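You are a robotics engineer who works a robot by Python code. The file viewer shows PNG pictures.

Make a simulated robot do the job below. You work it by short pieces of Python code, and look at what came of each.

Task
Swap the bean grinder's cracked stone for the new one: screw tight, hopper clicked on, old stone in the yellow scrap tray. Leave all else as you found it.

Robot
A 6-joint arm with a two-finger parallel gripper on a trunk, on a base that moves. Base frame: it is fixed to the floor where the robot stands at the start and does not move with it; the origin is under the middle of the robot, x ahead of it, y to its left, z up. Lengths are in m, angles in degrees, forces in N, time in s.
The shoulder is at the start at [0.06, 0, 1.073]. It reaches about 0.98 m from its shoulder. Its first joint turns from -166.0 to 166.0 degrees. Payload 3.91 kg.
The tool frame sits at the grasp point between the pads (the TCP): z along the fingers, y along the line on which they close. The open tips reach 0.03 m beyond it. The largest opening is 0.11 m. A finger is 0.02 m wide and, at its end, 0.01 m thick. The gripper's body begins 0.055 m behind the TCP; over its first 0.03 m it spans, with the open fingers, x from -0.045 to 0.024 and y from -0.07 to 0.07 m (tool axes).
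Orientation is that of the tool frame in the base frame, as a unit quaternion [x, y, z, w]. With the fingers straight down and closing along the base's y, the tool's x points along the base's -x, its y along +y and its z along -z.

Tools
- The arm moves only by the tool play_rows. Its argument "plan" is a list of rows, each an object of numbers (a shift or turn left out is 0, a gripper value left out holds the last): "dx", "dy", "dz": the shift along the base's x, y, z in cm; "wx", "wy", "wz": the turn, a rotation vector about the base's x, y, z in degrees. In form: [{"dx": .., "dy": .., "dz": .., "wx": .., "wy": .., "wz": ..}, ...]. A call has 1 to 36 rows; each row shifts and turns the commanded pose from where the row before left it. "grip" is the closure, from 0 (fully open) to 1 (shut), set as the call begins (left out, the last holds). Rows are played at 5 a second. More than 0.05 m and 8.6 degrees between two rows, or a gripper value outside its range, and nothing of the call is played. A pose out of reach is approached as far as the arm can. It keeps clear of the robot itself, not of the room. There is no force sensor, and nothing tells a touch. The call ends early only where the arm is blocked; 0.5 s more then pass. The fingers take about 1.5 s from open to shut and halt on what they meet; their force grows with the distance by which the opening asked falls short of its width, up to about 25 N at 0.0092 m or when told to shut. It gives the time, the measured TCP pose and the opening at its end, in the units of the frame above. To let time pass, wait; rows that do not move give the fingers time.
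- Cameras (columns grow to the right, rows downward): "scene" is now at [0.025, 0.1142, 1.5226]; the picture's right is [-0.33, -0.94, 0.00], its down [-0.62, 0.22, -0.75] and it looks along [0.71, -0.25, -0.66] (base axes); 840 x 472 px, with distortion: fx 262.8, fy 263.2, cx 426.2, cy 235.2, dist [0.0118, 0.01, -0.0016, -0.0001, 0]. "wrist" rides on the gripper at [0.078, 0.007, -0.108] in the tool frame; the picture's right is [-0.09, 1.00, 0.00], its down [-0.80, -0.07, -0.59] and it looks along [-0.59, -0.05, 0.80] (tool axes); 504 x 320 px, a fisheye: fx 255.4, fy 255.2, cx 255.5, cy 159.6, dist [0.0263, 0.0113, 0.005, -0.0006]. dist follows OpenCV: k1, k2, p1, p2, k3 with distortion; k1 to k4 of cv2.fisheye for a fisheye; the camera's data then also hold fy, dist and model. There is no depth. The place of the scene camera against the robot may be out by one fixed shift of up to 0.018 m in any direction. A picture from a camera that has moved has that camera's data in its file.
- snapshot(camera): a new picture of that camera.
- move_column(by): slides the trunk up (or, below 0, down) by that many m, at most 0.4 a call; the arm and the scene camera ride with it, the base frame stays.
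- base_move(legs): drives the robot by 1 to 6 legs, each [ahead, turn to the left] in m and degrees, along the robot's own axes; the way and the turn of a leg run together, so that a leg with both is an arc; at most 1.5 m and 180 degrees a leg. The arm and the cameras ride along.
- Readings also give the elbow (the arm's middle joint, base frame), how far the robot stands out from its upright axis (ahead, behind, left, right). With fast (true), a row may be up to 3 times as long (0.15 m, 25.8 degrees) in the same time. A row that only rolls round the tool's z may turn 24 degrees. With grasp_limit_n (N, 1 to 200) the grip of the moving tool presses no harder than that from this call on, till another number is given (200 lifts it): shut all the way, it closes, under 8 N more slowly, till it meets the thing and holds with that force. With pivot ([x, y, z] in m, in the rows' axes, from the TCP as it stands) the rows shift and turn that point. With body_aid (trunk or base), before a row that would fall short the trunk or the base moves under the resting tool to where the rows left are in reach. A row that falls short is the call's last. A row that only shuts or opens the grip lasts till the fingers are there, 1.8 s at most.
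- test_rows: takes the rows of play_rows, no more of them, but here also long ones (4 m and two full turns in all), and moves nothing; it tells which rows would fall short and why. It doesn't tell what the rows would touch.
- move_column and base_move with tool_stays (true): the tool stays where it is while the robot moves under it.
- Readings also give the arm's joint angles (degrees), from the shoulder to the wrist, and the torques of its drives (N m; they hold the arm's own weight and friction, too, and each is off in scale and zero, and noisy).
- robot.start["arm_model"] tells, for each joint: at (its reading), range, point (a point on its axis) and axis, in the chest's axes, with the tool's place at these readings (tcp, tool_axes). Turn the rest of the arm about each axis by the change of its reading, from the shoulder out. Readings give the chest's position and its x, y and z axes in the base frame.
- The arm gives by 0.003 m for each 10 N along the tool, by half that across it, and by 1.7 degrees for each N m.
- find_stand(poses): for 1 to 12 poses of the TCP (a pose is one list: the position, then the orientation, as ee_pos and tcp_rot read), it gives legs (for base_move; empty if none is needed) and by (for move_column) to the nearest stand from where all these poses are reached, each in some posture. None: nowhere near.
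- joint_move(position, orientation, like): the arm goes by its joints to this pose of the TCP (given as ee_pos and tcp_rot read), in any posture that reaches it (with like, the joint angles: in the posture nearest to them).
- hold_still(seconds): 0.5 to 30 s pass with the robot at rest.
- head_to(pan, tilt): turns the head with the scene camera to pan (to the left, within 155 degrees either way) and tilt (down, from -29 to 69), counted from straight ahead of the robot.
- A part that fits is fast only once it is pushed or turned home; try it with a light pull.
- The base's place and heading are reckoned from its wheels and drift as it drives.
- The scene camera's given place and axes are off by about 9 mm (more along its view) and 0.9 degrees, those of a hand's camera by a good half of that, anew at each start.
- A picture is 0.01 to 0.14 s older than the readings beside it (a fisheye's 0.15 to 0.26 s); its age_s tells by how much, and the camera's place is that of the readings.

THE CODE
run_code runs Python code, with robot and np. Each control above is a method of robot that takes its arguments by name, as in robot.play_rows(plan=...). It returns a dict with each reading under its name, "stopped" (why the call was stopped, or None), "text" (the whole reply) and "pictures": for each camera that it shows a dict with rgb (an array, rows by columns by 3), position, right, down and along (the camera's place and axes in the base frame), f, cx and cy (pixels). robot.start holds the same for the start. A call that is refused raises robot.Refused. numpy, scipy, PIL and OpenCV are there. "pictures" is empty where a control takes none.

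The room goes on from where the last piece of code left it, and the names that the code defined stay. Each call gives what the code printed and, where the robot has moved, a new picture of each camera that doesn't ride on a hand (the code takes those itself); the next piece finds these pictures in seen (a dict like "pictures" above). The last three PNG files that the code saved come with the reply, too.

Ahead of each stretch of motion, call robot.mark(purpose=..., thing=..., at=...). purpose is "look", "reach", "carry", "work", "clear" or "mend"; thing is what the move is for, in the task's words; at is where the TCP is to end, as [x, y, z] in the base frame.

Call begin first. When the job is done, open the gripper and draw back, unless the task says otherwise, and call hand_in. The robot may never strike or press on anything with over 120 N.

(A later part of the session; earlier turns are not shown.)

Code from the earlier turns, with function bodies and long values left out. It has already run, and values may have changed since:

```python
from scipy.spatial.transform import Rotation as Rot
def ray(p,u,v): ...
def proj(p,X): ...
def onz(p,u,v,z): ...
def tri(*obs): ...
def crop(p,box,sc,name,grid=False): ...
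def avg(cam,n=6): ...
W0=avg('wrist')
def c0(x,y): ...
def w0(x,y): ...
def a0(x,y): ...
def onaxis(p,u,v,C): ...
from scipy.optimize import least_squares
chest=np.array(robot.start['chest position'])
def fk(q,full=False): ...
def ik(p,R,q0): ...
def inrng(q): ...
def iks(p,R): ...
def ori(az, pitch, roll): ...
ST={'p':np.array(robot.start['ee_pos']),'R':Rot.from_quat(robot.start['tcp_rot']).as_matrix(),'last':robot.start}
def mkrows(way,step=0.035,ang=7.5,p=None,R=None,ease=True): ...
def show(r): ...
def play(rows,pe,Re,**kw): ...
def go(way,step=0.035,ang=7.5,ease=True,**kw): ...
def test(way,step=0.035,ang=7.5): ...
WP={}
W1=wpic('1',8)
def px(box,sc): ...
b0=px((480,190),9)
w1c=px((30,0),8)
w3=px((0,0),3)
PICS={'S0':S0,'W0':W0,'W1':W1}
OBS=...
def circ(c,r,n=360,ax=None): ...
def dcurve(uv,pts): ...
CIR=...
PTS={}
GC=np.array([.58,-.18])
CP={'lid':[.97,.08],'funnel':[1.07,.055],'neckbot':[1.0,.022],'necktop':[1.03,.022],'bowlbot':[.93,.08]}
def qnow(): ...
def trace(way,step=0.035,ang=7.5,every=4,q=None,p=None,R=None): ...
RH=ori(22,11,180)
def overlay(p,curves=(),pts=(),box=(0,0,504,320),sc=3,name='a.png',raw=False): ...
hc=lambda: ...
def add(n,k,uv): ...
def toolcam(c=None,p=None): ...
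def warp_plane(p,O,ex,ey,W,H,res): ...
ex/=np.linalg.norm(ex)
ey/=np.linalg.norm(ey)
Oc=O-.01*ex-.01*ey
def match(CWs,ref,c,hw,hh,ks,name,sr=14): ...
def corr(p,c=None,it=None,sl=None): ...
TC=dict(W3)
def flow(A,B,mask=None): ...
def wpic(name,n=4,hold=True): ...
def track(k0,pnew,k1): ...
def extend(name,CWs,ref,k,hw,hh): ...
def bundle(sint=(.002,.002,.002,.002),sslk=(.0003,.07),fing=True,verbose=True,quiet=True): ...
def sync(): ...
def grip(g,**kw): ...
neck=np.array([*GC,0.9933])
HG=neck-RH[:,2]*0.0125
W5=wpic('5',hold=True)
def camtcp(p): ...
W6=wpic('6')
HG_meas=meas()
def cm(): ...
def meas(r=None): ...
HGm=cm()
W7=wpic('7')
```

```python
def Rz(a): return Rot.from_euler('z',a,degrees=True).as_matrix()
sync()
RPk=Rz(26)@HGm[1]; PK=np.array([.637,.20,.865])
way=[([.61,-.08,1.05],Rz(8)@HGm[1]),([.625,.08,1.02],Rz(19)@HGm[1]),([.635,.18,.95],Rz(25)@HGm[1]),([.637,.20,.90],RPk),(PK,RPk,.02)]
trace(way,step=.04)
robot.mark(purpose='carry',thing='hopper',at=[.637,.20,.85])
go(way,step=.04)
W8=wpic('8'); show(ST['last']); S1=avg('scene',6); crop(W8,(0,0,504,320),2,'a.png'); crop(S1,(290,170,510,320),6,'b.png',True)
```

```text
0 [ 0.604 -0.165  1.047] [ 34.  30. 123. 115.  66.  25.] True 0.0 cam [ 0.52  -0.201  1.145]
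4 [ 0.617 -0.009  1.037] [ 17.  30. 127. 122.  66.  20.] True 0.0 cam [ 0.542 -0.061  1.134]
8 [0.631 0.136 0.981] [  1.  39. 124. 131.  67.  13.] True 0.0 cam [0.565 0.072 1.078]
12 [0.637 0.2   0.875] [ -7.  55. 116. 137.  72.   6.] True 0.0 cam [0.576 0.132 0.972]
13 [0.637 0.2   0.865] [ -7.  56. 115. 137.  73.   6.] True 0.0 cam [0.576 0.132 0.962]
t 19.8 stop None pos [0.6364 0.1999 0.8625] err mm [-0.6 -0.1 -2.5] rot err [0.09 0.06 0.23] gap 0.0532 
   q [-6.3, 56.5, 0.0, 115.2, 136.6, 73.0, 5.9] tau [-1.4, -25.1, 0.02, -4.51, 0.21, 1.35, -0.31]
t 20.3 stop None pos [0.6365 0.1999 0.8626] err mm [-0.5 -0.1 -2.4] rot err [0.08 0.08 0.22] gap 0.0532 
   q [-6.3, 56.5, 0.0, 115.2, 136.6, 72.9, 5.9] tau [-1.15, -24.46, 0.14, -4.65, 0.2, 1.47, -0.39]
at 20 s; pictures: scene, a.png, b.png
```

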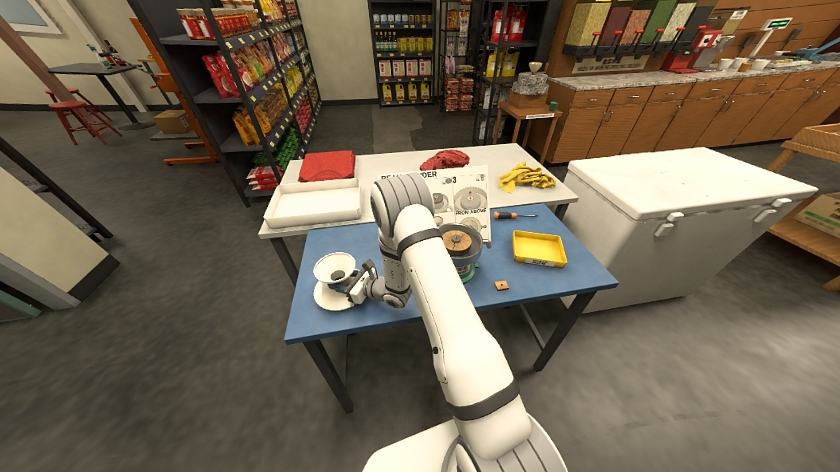

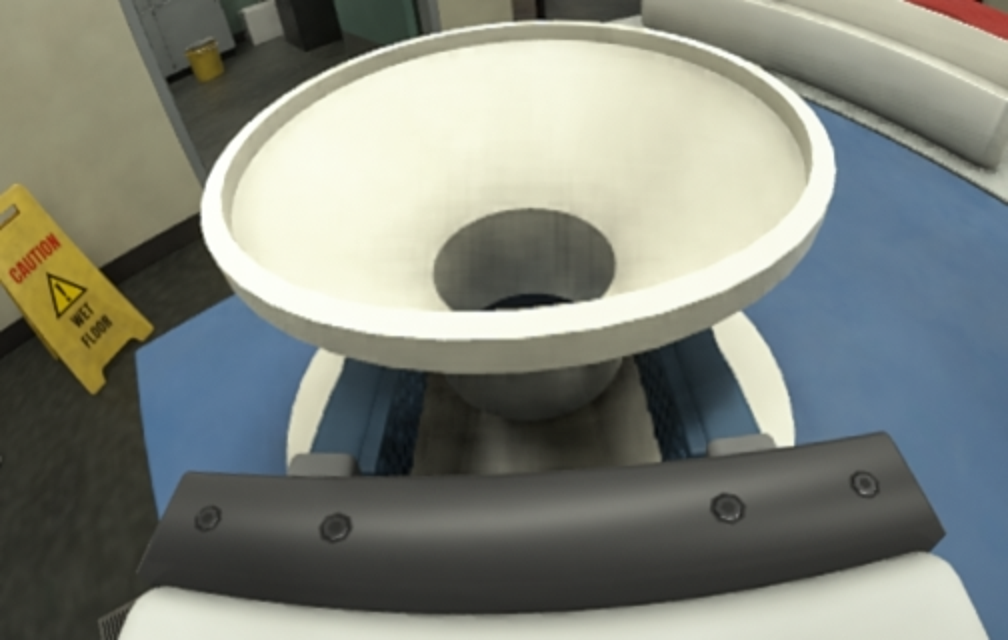

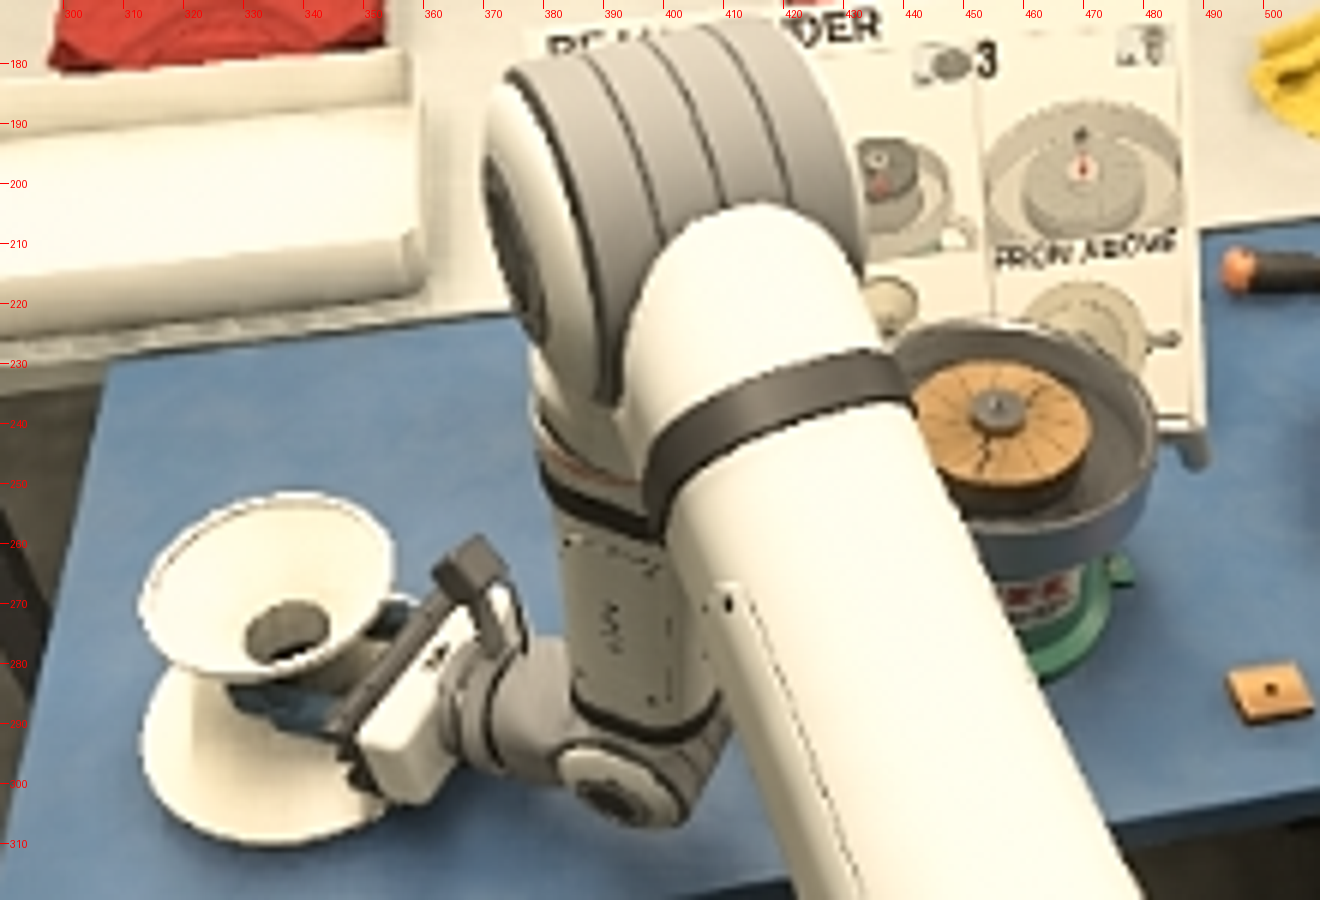

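```python
sync()
for dz in (.006,.004,.003,.003,.003,.003):
    r=go([(ST['p']-[0,0,dz],None)])
    if r['joint torques'][5]<0.75: break
W9=wpic('9'); show(ST['last']); print(flow(W8['rgb'],W9['rgb']))
crop(W9,(0,0,504,320),2,'a.png')
```

```text
t 20.7 stop None pos [0.6365 0.1993 0.8579] err mm [ 0.  -0.6  1.3] rot err [ 0.06 -0.13  0.16] gap 0.0532 
   q [-6.2, 57.2, 0.0, 114.9, 136.6, 73.3, 5.5] tau [-0.94, -21.24, 0.24, -3.41, 0.01, 0.39, -0.43]
t 21.2 stop None pos [0.6364 0.1993 0.8579] err mm [-0.  -0.6  1.3] rot err [ 0.1  -0.18  0.18] gap 0.0532 
   q [-6.2, 57.2, 0.0, 114.8, 136.6, 73.4, 5.5] tau [-0.99, -20.73, 0.39, -3.73, 0.14, 0.88, -0.36]
(array([-0.2865, -0.6325], dtype=float32), array([0.9387, 2.9081]))
at 21 s; pictures: scene, a.png
```

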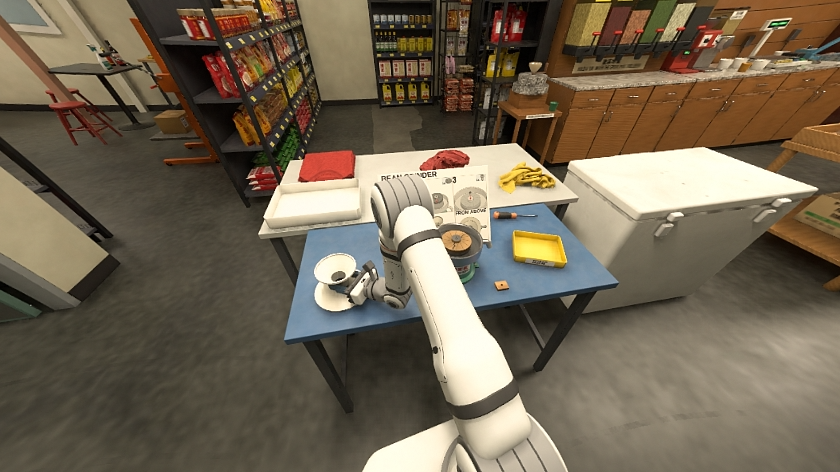

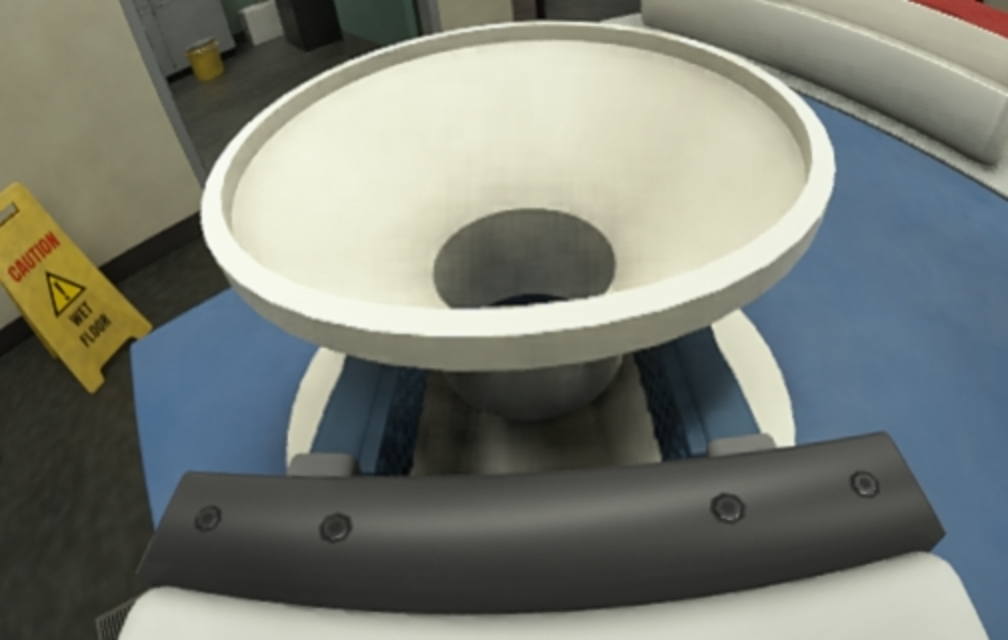

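```python
PKm=cm(); print(PKm[0])
Sc=corr(S1);ZT=.801
for n,uv in dict(FL=(284.5,339.3),FR=(618,283.5),BL=(308,230),BR=(543.5,203),e1=(420,316.5),e2=(505,302)).items(): print(n,onz(Sc,*uv,ZT))
for z in (.3,.6,.8,.9): print(z,[onz(Sc,*uv,z).round(3) for uv in [(363,471),(376,452),(455,420),(535,418),(566,471)]])
for z in (.1,.2,.3): print(z,[onz(corr(W0),*w3(*uv),z).round(3) for uv in [(930,3),(1050,10),(1170,6)]])
for n,uv,z in [('end',b0(120,226),.816),('neck',b0(333,231),.812),('tip',b0(523,231),.806)]: print(n,onz(Sc,*uv,z))
for n,uv,z in [('end',(982,662),.816),('neck',(632,590),.812),('tip',(304,520),.806)]: print(n,onz(corr(W1),*w1c(*uv),z))
print([onz(Sc,*b0(*uv),.835).round(3) for uv in [(305,366),(716,410),(782,650),(320,596)]])
for j3 in (2,20,30,40,140,147):
    q=[0,30,j3,0,0,0];_,_,pts=fk(q,True); print(j3,np.linalg.norm(pts[4]-pts[1]))
q=Rot.from_matrix(ori(-102,90,0)).as_quat()
print(robot.find_stand(poses=[[.815,-.52,.83,*q]])['text'])
```

```text
[0.6364 0.1993 0.8579]
FL [0.5222 0.3816 0.801 ]
FR [ 0.3726 -0.6902  0.801 ]
BL [1.0131 0.3186 0.801 ]
BR [ 0.8631 -0.7606  0.801 ]
e1 [ 0.467  -0.0078  0.801 ]
e2 [ 0.4293 -0.2845  0.801 ]
0.3 [array([0.257, 0.274, 0.3  ]), array([0.292, 0.222, 0.3  ]), array([ 0.289, -0.087,  0.3  ]), array([ 0.196, -0.387,  0.3  ]), array([ 0.036, -0.393,  0.3  ])]
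0.6 [array([0.204, 0.235, 0.6  ]), array([0.23 , 0.197, 0.6  ]), array([ 0.227, -0.037,  0.6  ]), array([ 0.158, -0.264,  0.6  ]), array([ 0.037, -0.268,  0.6  ])]
0.8 [array([0.168, 0.21 , 0.8  ]), array([0.189, 0.179, 0.8  ]), array([ 0.187, -0.004,  0.8  ]), array([ 0.132, -0.181,  0.8  ]), array([ 0.037, -0.185,  0.8  ])]
0.9 [array([0.15 , 0.197, 0.9  ]), array([0.168, 0.171, 0.9  ]), array([0.166, 0.013, 0.9  ]), array([ 0.119, -0.14 ,  0.9  ]), array([ 0.037, -0.143,  0.9  ])]
0.1 [array([ 0.251, -0.137,  0.1  ]), array([0.259, 0.041, 0.1  ]), array([0.242, 0.234, 0.1  ])]
0.2 [array([ 0.248, -0.157,  0.2  ]), array([0.256, 0.005, 0.2  ]), array([0.24 , 0.182, 0.2  ])]
0.3 [array([ 0.246, -0.176,  0.3  ]), array([ 0.253, -0.03 ,  0.3  ]), array([0.239, 0.13 , 0.3  ])]
end [ 0.8416 -0.4702  0.816 ]
neck [ 0.8083 -0.572   0.812 ]
tip [ 0.7841 -0.6679  0.806 ]
end [ 0.8395 -0.4686  0.816 ]
neck [ 0.8117 -0.5698  0.812 ]
tip [ 0.7839 -0.6659  0.806 ]
[array([ 0.7  , -0.481,  0.835]), array([ 0.616, -0.635,  0.835]), array([ 0.489, -0.562,  0.835]), array([ 0.573, -0.406,  0.835])]
2 0.7711698617642209
20 0.7714028194005267
30 0.76331825362273
40 0.7494334988069109
140 0.33549347540129415
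147 0.2925066612236692
legs: [[0.0, -45.0], [0.3182, 0.0], [0.0, 45.0]]
by: 0.0
at 21 s; pictures: scene
```

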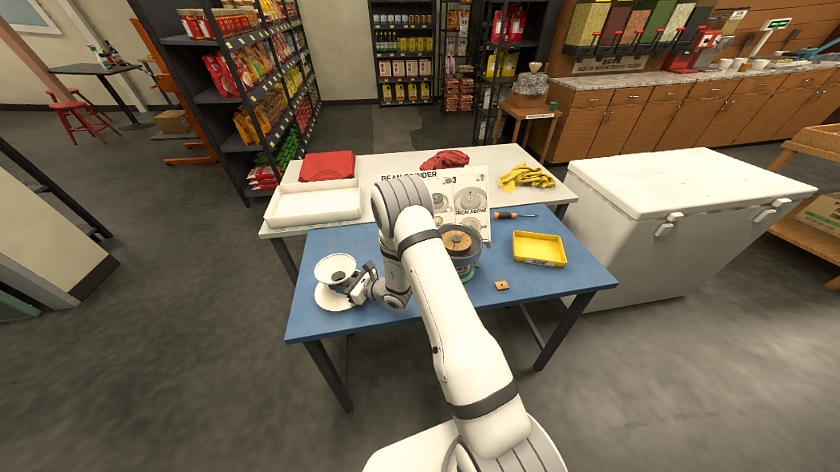

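```python
chest0=chest.copy()
chest=np.array([.167,-.0575,1.0724]);chestR=Rz(-38)
def chain(way,p,R,q,every=6):
    return trace(way,step=.04,ang=8.3,every=every,q=q,p=p,R=R)
for name,yaw0,roll in [('cam beneath',-106,0),('cam top',74,180)]:
    print(name)
    p=np.array([.822,-.53,.83]);R=ori(yaw0,90,0)
    q,e=ik(p,R,[0,60,45,0,70,-yaw0-35]); print(q.round(0),e)
    y1=0 if roll==0 else -180
    way=[([.80,-.53,.92],R),([.62,-.45,.93],ori((yaw0+y1)/2,90,0)),([.47,-.375,.9],ori(y1,90,0)),([.47,-.375,.83],None),([.46,-.375,.82],ori(0,45,roll)),([.455,-.375,.817],ori(0,0,roll)),([.45,-.375,.95],ori(0,10,roll)),([.52,-.28,1.12],ori(0,55,roll)),([.615,-.18,1.12],ori(0,90,roll))]
    chain(way,p,R,q)
chest=chest0.copy();chestR=np.eye(3)
```

```text
cam beneath
[-2. 73. 40.  0. 66. 70.] 3.48970033795299e-08
0 [ 0.817 -0.53   0.849] [-2. 71. 43.  0. 66. 70.] True 0.0 cam [ 0.839 -0.455  0.957]
6 [ 0.684 -0.478  0.926] [ 1. 43. 87. -0. 50. 32.] True 0.0 cam [ 0.659 -0.404  1.034]
12 [ 0.533 -0.407  0.913] [  6.  27. 120.  -0.  32. -22.] True 0.0 cam [ 0.461 -0.377  1.021]
18 [ 0.467 -0.375  0.827] [  15.   33.  137.   79.   10. -131.] True 0.0 cam [ 0.368 -0.375  0.916]
20 [ 0.464 -0.375  0.824] [  24.   37.  142.  115.   28. -177.] False 0.0 cam [ 0.343 -0.375  0.88 ]
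21 [ 0.462 -0.375  0.822] [  28.   40.  143.  117.   38. -184.] False 0.0 cam [ 0.334 -0.375  0.861]
22 [ 0.46  -0.375  0.82 ] [  32.   44.  143.  115.   48. -189.] False 0.0 cam [ 0.328 -0.375  0.84 ]
23 [ 0.459 -0.375  0.819] [  36.   48.  143.  113.   57. -192.] False 0.0 cam [ 0.326 -0.375  0.821]
24 [ 0.458 -0.375  0.819] [  39.   53.  141.  109.   66. -195.] False 0.0 cam [ 0.326 -0.375  0.801]
25 [ 0.457 -0.375  0.818] [  42.   58.  139.  106.   74. -198.] False 0.0 cam [ 0.329 -0.375  0.782]
26 [ 0.456 -0.375  0.818] [  44.   63.  137.  102.   82. -200.] False 0.0 cam [ 0.335 -0.375  0.763]
27 [ 0.455 -0.375  0.817] [  45.   68.  134.   98.   90. -202.] False 0.0 cam [ 0.343 -0.375  0.746]
28 [ 0.454 -0.375  0.84 ] [  45.   65.  136.   97.   91. -201.] False 0.0 cam [ 0.344 -0.375  0.765]
29 [ 0.453 -0.375  0.88 ] [  45.   57.  140.   98.   88. -197.] False 0.0 cam [ 0.339 -0.375  0.811]
30 [ 0.451 -0.375  0.919] [  45.   47.  144.   98.   84. -191.] False 0.0 cam [ 0.334 -0.375  0.856]
31 [ 0.453 -0.371  0.957] [  44.   37.  148.   99.   79. -184.] False 0.0 cam [ 0.331 -0.371  0.903]
32 [ 0.466 -0.354  0.988] [  39.   24.  151.  101.   69. -175.] False 0.0 cam [ 0.337 -0.354  0.952]
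33 [ 0.478 -0.336  1.019] [  33.   11.  152.   99.   57. -161.] False 0.0 cam [ 0.346 -0.336  1.002]
34 [ 0.491 -0.319  1.05 ] [  25.   -1.  151.   91.   46. -141.] False 0.0 cam [ 0.358 -0.319  1.052]
36 [ 0.517 -0.284  1.112] [  9. -13. 141.  49.  36. -83.] True 0.0 cam [ 0.39  -0.284  1.152]
41 [ 0.615 -0.18   1.12 ] [-26.   4. 114.  -0.  61. -12.] True 0.0 cam [ 0.537 -0.18   1.228]
cam top
[  -2.   73.   40.    0.   66. -110.] 3.4887444716857155e-08
0 [ 0.817 -0.53   0.849] [  -2.   71.   43.    0.   66. -110.] True 0.0 cam [ 0.796 -0.605  0.957]
6 [ 0.751 -0.508  0.923] [ -0.  53.  68.  -0.  59. -77.] True 0.0 cam [ 0.691 -0.558  1.031]
12 [ 0.682 -0.477  0.927] [  1.  42.  88.  -0.  50. -30.] True 0.0 cam [ 0.605 -0.464  1.035]
18 [ 0.613 -0.446  0.929] [  3.  34. 104.  -0.  42.  18.] True 0.0 cam [ 0.573 -0.38   1.037]
24 [ 0.555 -0.417  0.917] [  5.  29. 116.  -0.  35.  65.] True 0.0 cam [ 0.579 -0.343  1.025]
30 [ 0.496 -0.388  0.905] [  8.  25. 128.  -0.  28. 112.] True 0.0 cam [ 0.569 -0.359  1.013]
36 [ 0.467 -0.375  0.827] [ 15.  33. 137.  79.  10.  48.] True 0.0 cam [ 0.52  -0.375  0.95 ]
42 [ 0.458 -0.375  0.819] [ 39.  53. 141. 109.  66. -15.] True 0.0 cam [ 0.4   -0.375  0.939]
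48 [ 0.451 -0.375  0.919] [ 45.  47. 144.  98.  84. -11.] True 0.0 cam [ 0.355 -0.375  1.011]
49 [ 0.453 -0.371  0.957] [ 44.  37. 148.  99.  79.  -4.] False 0.0 cam [ 0.363 -0.371  1.055]
50 [ 0.466 -0.354  0.988] [ 39.  24. 151. 101.  69.   5.] False 0.0 cam [ 0.391 -0.354  1.098]
51 [ 0.478 -0.336  1.019] [ 33.  11. 152.  99.  57.  19.] False 0.0 cam [ 0.42  -0.336  1.139]
52 [ 0.491 -0.319  1.05 ] [ 25.  -1. 151.  91.  46.  39.] False 0.0 cam [ 0.451 -0.319  1.177]
54 [ 0.517 -0.284  1.112] [  9. -13. 141.  49.  36.  97.] True 0.0 cam [ 0.514 -0.284  1.246]
59 [ 0.615 -0.18   1.12 ] [-26.   4. 114.  -0.  61. 168.] True 0.0 cam [ 0.693 -0.18   1.228]
at 21 s; pictures: none, as the robot has not moved
```

```python
sync(); p,R=ST['p'],ST['R']
RL=ori(15,84,0)
way=[(p-R[:,2]*.095,R,.03),([.55,.09,.97],ori(42,30,160)),([.55,0.0,1.06],ori(30,58,90)),([.585,-.16,1.05],RL)]
trace(way,step=.04,ang=8.3,every=3); test(way,step=.04,ang=8.3)
```

```text
0 [0.627 0.189 0.861] [ -5.  56. 117. 136.  74.   5.] True 0.0 cam [0.566 0.12  0.957]
3 [0.573 0.127 0.882] [  3.  51. 128. 128.  77.  -0.] True 0.0 cam [0.512 0.062 0.98 ]
6 [0.551 0.092 0.966] [  5.  27. 136. 124.  50.  -3.] True 0.0 cam [0.491 0.071 1.083]
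9 [0.55  0.059 1.001] [  7.  19. 132. 100.  37.  -1.] True 0.0 cam [0.484 0.065 1.116]
12 [0.55  0.027 1.033] [  8.  14. 127.  70.  30.   8.] True 0.0 cam [0.473 0.054 1.138]
15 [ 0.551 -0.007  1.06 ] [  9.  10. 122.  43.  29.  14.] True 0.0 cam [0.461 0.03  1.151]
18 [ 0.562 -0.055  1.057] [ 14.  15. 114.  29.  40.  -1.] True 0.0 cam [ 0.465 -0.038  1.146]
21 [ 0.573 -0.104  1.054] [ 16.  20. 106.  17.  48. -16.] True 0.0 cam [ 0.477 -0.106  1.146]
24 [ 0.583 -0.152  1.051] [ 18.  24.  99.   6.  52. -33.] True 0.0 cam [ 0.495 -0.172  1.149]
25 [ 0.585 -0.16   1.05 ] [ 18.  24.  98.   4.  52. -36.] True 0.0 cam [ 0.499 -0.183  1.149]
26 every row is in reach
at 21 s; pictures: scene
```

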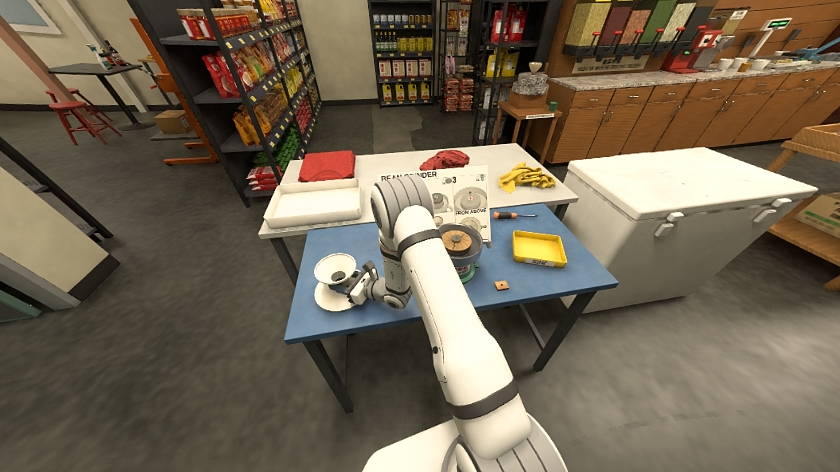

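```python
robot.mark(purpose='clear',thing='hopper',at=[.55,.09,.97])
grip(0.28)
way=[(p-R[:,2]*.095,R,.03),([.55,.09,.97],ori(42,30,160))]
way2=[([.56,0.0,1.05],ori(32,58,90)),([.60,-.10,1.05],ori(22,80,35)),([.635,-.17,1.025],ori(18,90,0))]
robot.mark(purpose='reach',thing='screwdriver (past the screw)',at=[.635,-.17,1.025])
go(way+way2,step=.04,ang=8.3)
W10=wpic('10',8); S2=avg('scene',4)
overlay(W10,[circ([*GC,.945],.088,60)],[[*GC,.95]],name='a.png')
uv=proj(corr(W10),[*GC,.95])[0].astype(int); print(uv)
crop(W10,(uv[0]-40,max(0,uv[1]-40),uv[0]+40,uv[1]+40),12,'b.png',True)
```

```text
t 21.9 stop None pos [0.6364 0.1989 0.8564] err mm [-0.  -0.4 -1.5] rot err [ 0.01  0.09 -0.09] gap 0.0791 
   q [-6.2, 57.4, 0.0, 114.8, 136.6, 73.4, 5.5] tau [-0.93, -23.33, 0.07, -4.56, 0.18, 1.18, -0.35]
t 27.6 stop None pos [ 0.637  -0.1707  1.0235] err mm [ 2.  -0.7 -1.5] rot err [0.19 0.18 0.05] gap 0.0791 
   q [16.6, 35.1, 0.0, 84.3, 0.1, 60.7, -34.6] tau [-1.65, -23.66, 0.29, -9.04, -0.03, -0.07, -0.29]
[254  75]
at 28 s; pictures: scene, a.png, b.png
```

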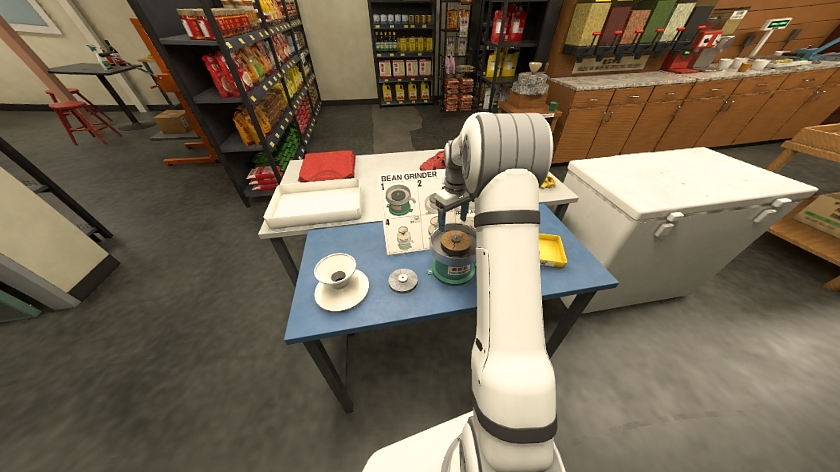

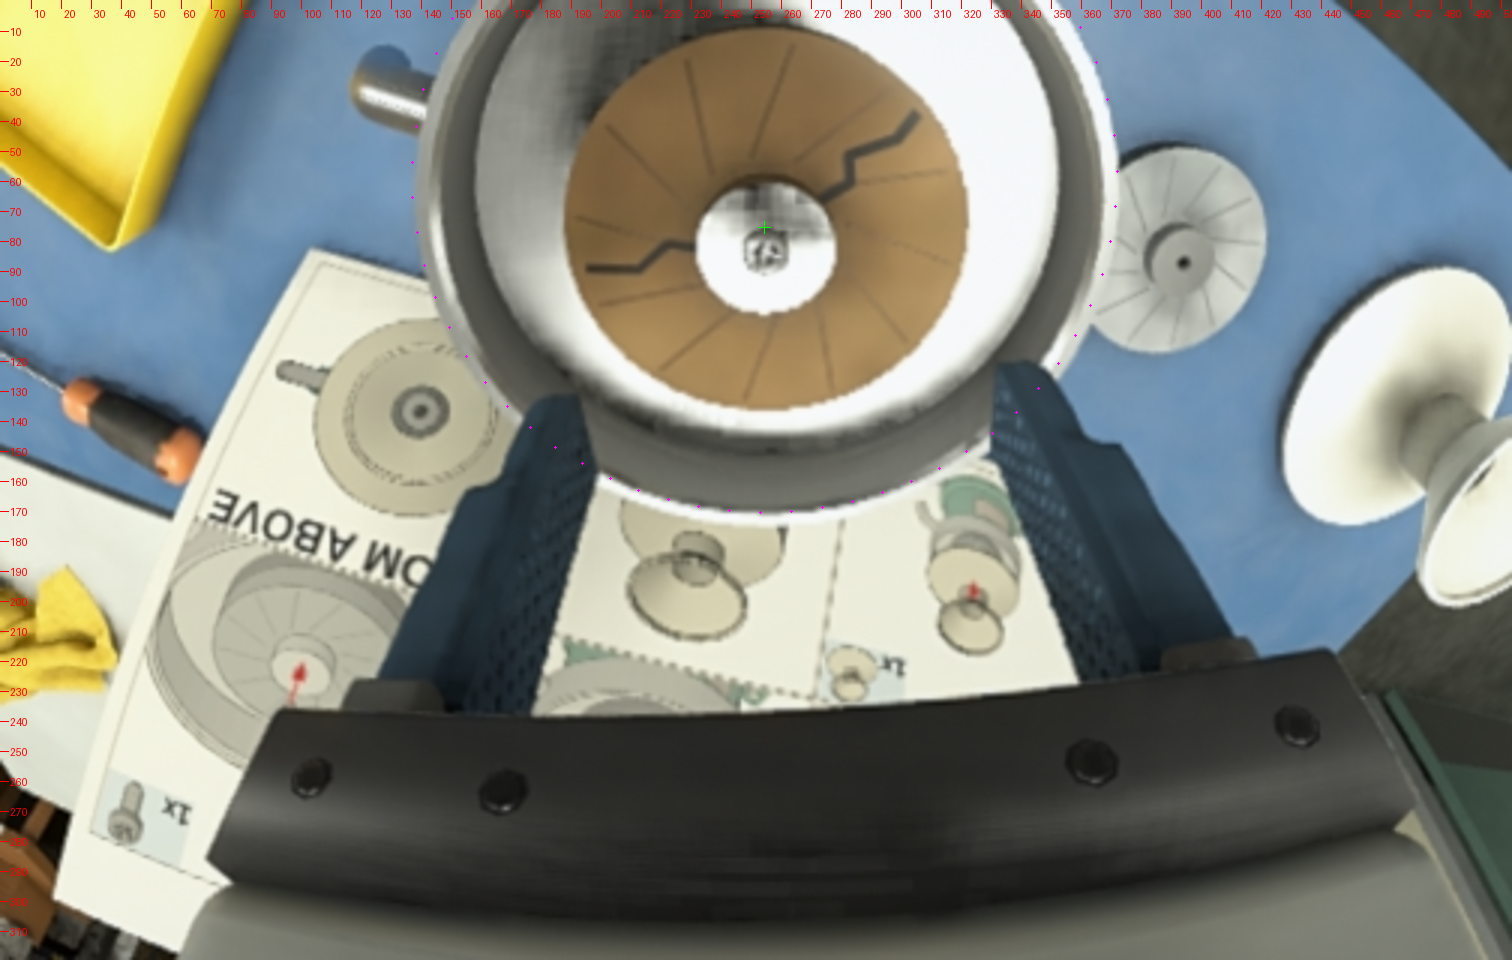

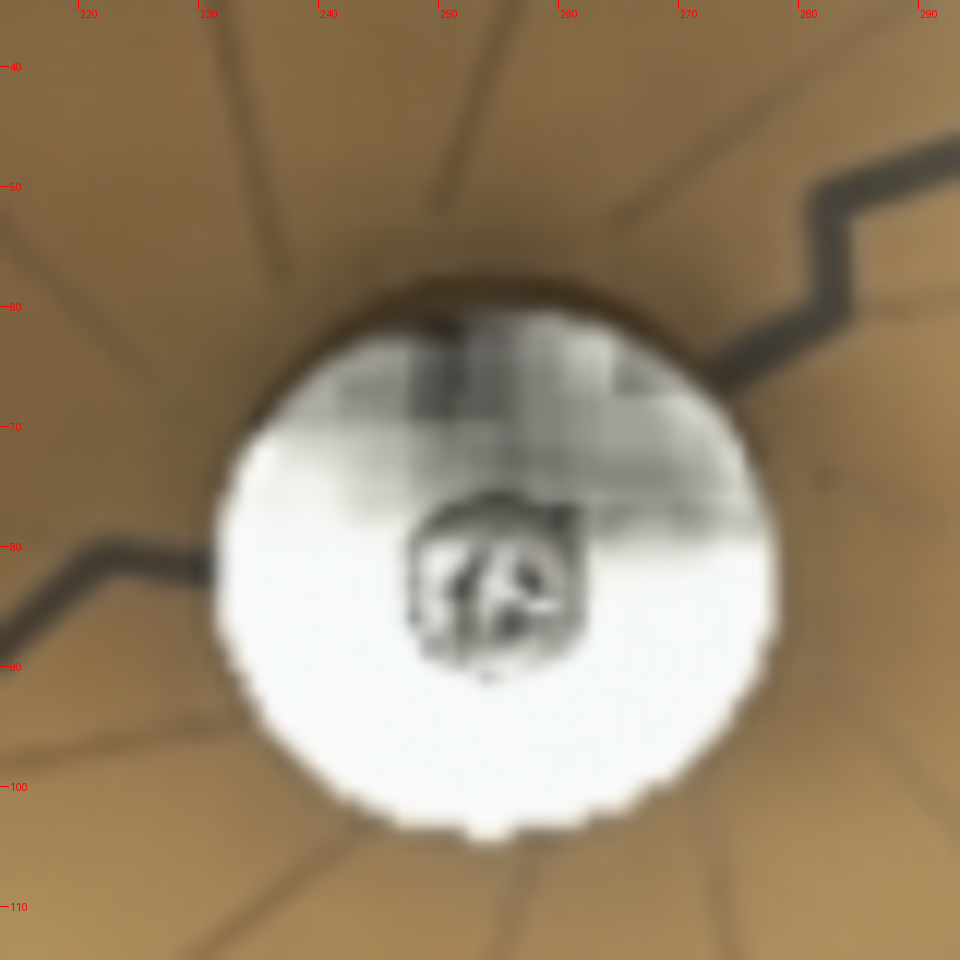

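```python
from scipy.ndimage import map_coordinates,gaussian_filter
def edges(p,uvcurve,sr=3,minmag=6,chan=None):
    I=gaussian_filter(p['rgb'].astype(float),(.5,.5,0)); uv=np.array(uvcurve); T=np.gradient(uv,axis=0); N=np.stack([T[:,1],-T[:,0]],1); N/=np.linalg.norm(N,axis=1)[:,None]
    s=np.arange(-sr,sr+.01,.1); out=[]
    for c,n in zip(uv,N):
        P=c+s[:,None]*n
        if P.min()<1 or P[:,0].max()>I.shape[1]-2 or P[:,1].max()>I.shape[0]-2: continue
        v=np.stack([map_coordinates(I[...,k],[P[:,1],P[:,0]],order=3,prefilter=False) for k in range(3)],1)
        g=np.linalg.norm(np.gradient(v if chan is None else v@np.array(chan)[:,None],.1,axis=0),axis=1); i=g.argmax()
        if g[i]>minmag and 2<i<len(s)-3: out.append(tuple(P[i]))
    return out
def fitcirc(p,pts,z,c0,r0,fixr=False):
    q=corr(p)
    f=lambda x:dcurve(proj(q,circ([x[0],x[1],z],r0 if fixr else x[2],180)),pts)
    r=least_squares(f,[*c0[:2],r0],x_scale=.001,loss='soft_l1',f_scale=.3); return r.x,np.median(np.abs(r.fun))
PICS['W10']=W10; PICS['S2']=S2
hubpx=[(254.6+23.2*np.cos(t),82.2+22*np.sin(t)) for t in np.linspace(0,2*np.pi,25)[:-1]]
stpx=[(255.3+67.3*np.cos(t),72.5+63.7*np.sin(t)) for t in np.linspace(0,2*np.pi,25)[:-1]]
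e_hub=edges(W10,hubpx,2);e_st=edges(W10,stpx,2.5)
for z in (.94,.95,.96,.97):
    print(z,'hub',fitcirc(W10,e_hub,z,GC,.015),'stone',fitcirc(W10,e_st,z,GC,.05))
crop(S2,(425,215,490,275),16,'a.png',True); crop(S2,(380,260,425,300),16,'b.png',True); crop(W10,(355,40,430,125),10,'c.png',True)
```

```text
0.94 hub (array([ 0.6238, -0.1782,  0.0174]), np.float64(0.07406584316550488)) stone (array([ 0.6199, -0.1791,  0.0507]), np.float64(0.10558031407391659))
0.95 hub (array([ 0.6205, -0.179 ,  0.0165]), np.float64(0.07406586110424479)) stone (array([ 0.6168, -0.1798,  0.0479]), np.float64(0.10558030966645246))
0.96 hub (array([ 0.6172, -0.1797,  0.0155]), np.float64(0.07406586099940168)) stone (array([ 0.6137, -0.1805,  0.0451]), np.float64(0.10558031509086009))
0.97 hub (array([ 0.6139, -0.1804,  0.0146]), np.float64(0.0740658614229805)) stone (array([ 0.6106, -0.1812,  0.0424]), np.float64(0.10558031481553251))
at 28 s; pictures: a.png, b.png, c.png
```

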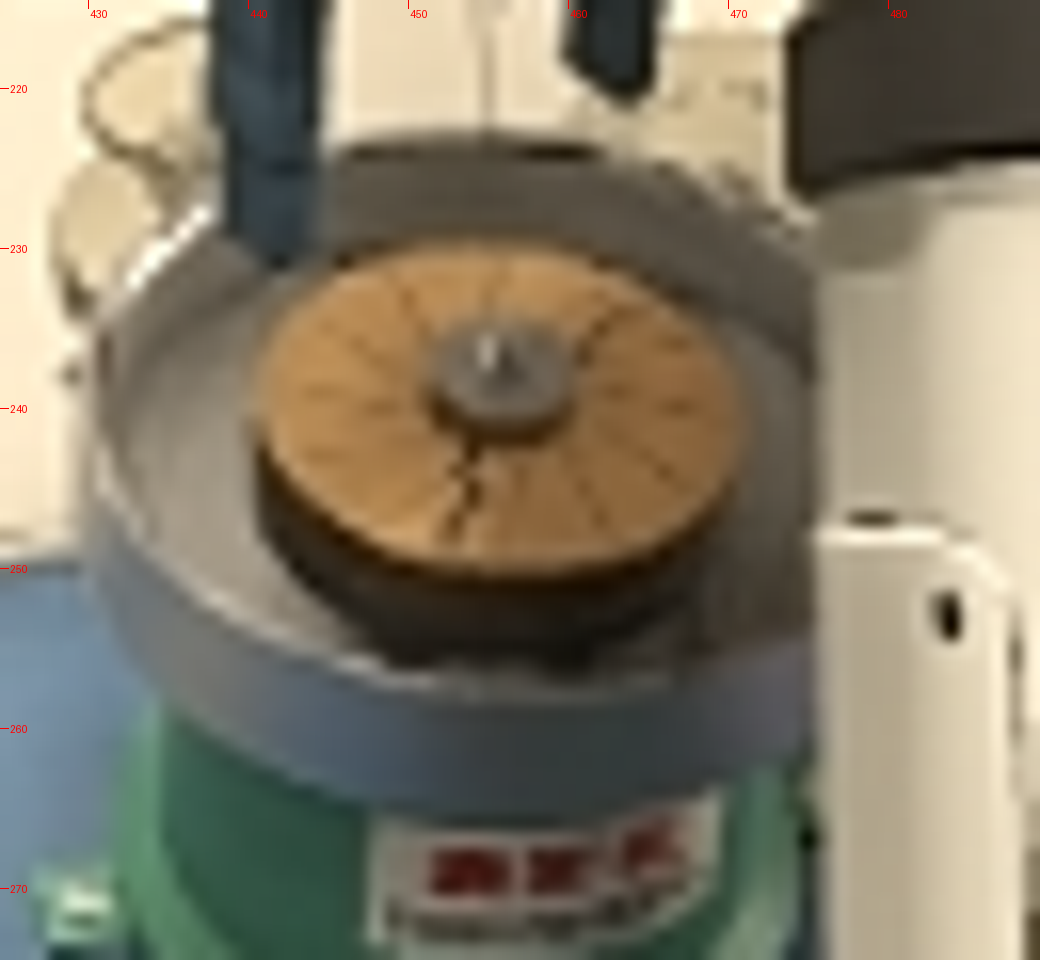

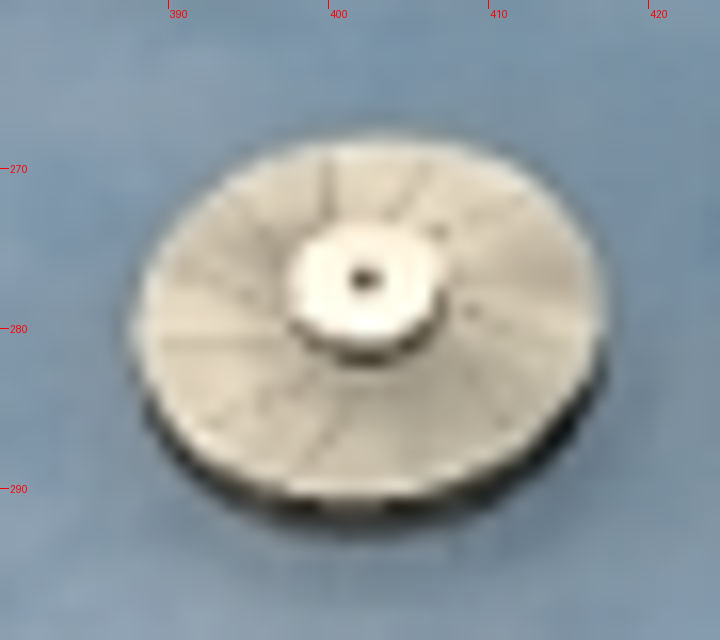

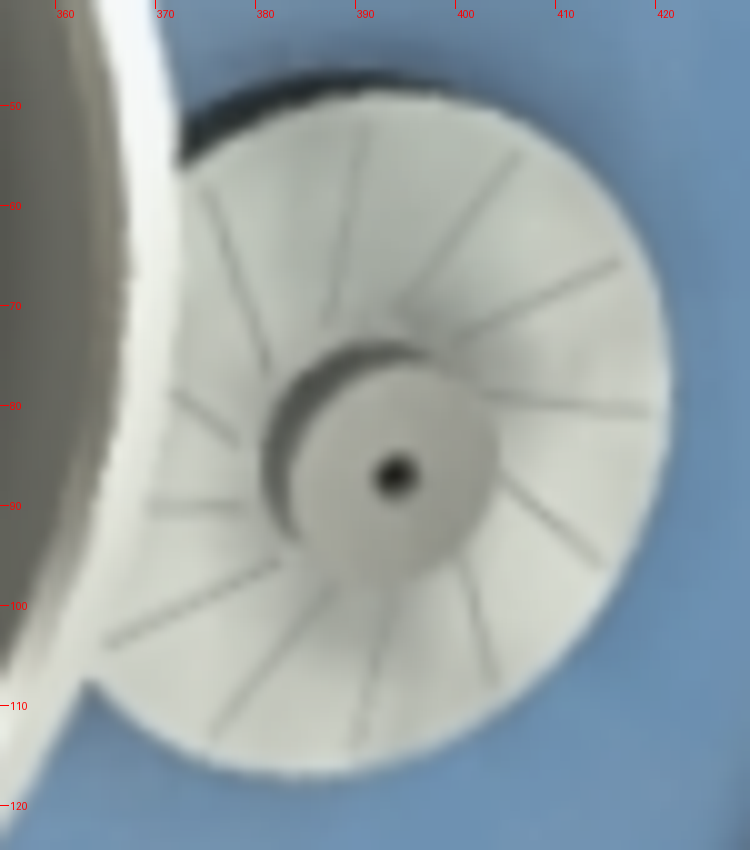

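```python
s2=px((425,215),16); w10c=px((355,40),10); s2b=px((380,260),16)
CIR['stone']=[('W10',e_st),('S2',edges(S2,[s2(502+247*np.cos(t),407+167*np.sin(t)) for t in np.linspace(0,2*np.pi,17)[:-1]],1.5))];CP['stone']=[.953,.047]
CIR['hub']=[('W10',e_hub),('S2',[s2(*x) for x in [(428,372),(502,318),(574,372),(502,430)]])];CP['hub']=[.964,.015]
add('newhole','W10',w10c(394,475)); add('newhole','S2',s2b(363,278))
add('p6','W10',w3(420,411)); add('cardBR','W10',w3(310,248)); add('trayFL','W10',w3(112,250)); add('dneck','W10',w3(65,393))
CW={k:warp_plane(corr(PICS[k]),Oc,ex,ey,560,420,.0008) for k in ['W3','W10','W1']}
for n,a,b in [('ic3',25,18),('ove',25,12),('p6s',14,12)]: extend(n,CW,'W3','W10',a,b)
OBS['p6']=[o for o in OBS['p6'] if o[0]!='W10']; extend('p6',CW,'W1','W10',22,22)
OBS['screw']=[('W10',(254.6,83.8)),('S2',s2(499,352))]
bundle(quiet=['block','footR','cardBR','tabFL','newhole','dtip','dneck','screw','trayFL'])
ns=edges(W10,[w10c(*x) for x in [(250,118),(400,90),(540,128),(640,250),(670,380),(650,520),(560,665),(440,750),(300,778),(170,750),(110,705)]],2)
nh=[w10c(*x) for x in [(289,490),(320,410),(400,364),(470,385),(499,455),(470,540)]]
for z in (.812,.817,.822,.827): print(z,fitcirc(W10,ns,z,[.614,.008],.047)[0],fitcirc(W10,nh,z+.01,[.614,.008],.015)[0])
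```

```text
_t W10 -1.4 -1.1 0.99 | 
_t W10 5.2 1.5 0.96 | 
_t W10 9.5 4.9 0.98 | 
_t W10 13.0 4.7 0.96 | 
cost 44.0 S [-0.011  -0.0104  0.0049] [-0.2779 -0.489  -0.5231] W [-0.0043 -0.0061  0.0101] [ 0.2618 -0.108   0.1227] sdW [0.0003 0.0006 0.0011] [0.1468 0.1199 0.1527] INT [-0.0019 -0.0007  0.0009  0.0005] tipz 0.02846359671891116
W0 [ 0.   0.1 -0. ] [-0.04  0.   -0.  ]; W1 [ 0.6  0.1 -3. ] [ 0.65 -0.05  0.28]; W2 [-0.5  1.6 -0.7] [ 0.26  0.5  -1.73]; W3 [-0.1 -0.1 -0.1] [ 0.02  0.   -0.03]; W4 [0.1 0.1 0.3] [ 0.01 -0.01 -0.01]; W10 [ 0.  -0.1 -0.1] [0.01 0.01 0.07]; 
block [ 0.4902 -0.3033  0.81  ] [0.0018 0.0009 0.0032]
footR [ 0.6093 -0.2641  0.8024] [0.0027 0.0008 0.0038]
newhole [0.6179 0.0102 0.8231] [0.0012 0.0016 0.0021]
dtip [ 0.7836 -0.6659  0.806 ] [0.0088 0.0059 0.0073]
cardBR [ 0.7031 -0.3818  0.8022] [0.0017 0.001  0.0022]
trayFL [ 0.7016 -0.4816  0.8337] [0.0018 0.0014 0.002 ]
dneck [ 0.8095 -0.5694  0.8133] [0.0031 0.0025 0.0028]
tabFL [0.5238 0.3864 0.8006] [0.0021 0.0043 0.0028]
screw [ 0.6191 -0.1792  0.9542] [0.0013 0.0005 0.0032]
GC [ 0.619  -0.1791] [0.0009 0.0004]
lid [0.9468 0.089 ]; funnel [1.0494 0.0622]; neckbot [0.9765 0.0276]; necktop [1.0058 0.0276]; bowlbot [0.9082 0.0872]; stone [0.941  0.0498]; hub [0.9524 0.0161]; 
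('lid', 'W3', array([-0.2, -2.7, -1.2,  1.2,  1.5, -0.3, -0.5, -0.1,  0.1, -1. , -0.7]))
('lid', 'W2', array([ 0.2,  0.2, -1.4, -0. ,  2.2]))
('lid', 'W4', array([ 0.4, -0.4,  0.3, -1.8,  0.2,  1.2,  0.9, -0.8]))
('tips', '', array([-0.3, -0.3,  0.4,  0.8, -0.4, -1.1, -0.3,  0.8]))
0.812 [0.6182 0.0114 0.0503] [0.6183 0.0111 0.0162]
0.817 [0.6173 0.0081 0.0495] [0.6174 0.0077 0.016 ]
0.822 [0.6164 0.0048 0.0487] [0.6165 0.0043 0.0157]
0.827 [0.6155 0.0015 0.0478] [0.6155 0.0009 0.0154]
at 28 s; pictures: none, as the robot has not moved
```

```python
GC0=GC.copy(); PTS0={k:v.copy() for k,v in PTS.items()}; CP0={k:np.array(v) for k,v in CP.items()}
robot.mark(purpose='reach',thing='screwdriver',at=[.564,-.585,1.024])
r=robot.base_move(legs=[[0.18,-38]]); ST['last']=r; print(r['text'])
W11=wpic('11'); S3=avg('scene',6); sync()
overlay(W11,[],PTS.values(),name='a.png'); overlay(S3,[circ([*GC,.941],.0498,40)],PTS.values(),box=(100,100,600,400),sc=3,name='b.png')
```

```text
clock: 30.8
ee_pos: [0.5771, -0.5617, 1.0239]
tcp_rot: [0.178, 0.984, 0.001, 0.001]
finger_gap: 0.0791
joint angles: [16.6, 35.2, 0.0, 84.3, 0.1, 60.6, -34.5]
joint torques: [-1.32, -23.6, 0.13, -9.42, 0.06, -0.04, -0.4]
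elbow: [0.3803, -0.2824, 1.3783]
trunk travel left (down, up): [-0.498, 0.112]
robot x, y, heading: [0.1851, -0.0327, -38.6]
stands out: [0.689, 0.26, 0.263, 0.263]
chest position: [0.1835, -0.0317, 1.0731]
chest axes: [[0.7849, -0.6197, 0.0001], [0.6197, 0.7849, 0.0], [-0.0001, 0.0, 1.0]]
head pan, tilt: [-19.4, 41.0]
at 31 s; pictures: scene, a.png, b.png
```

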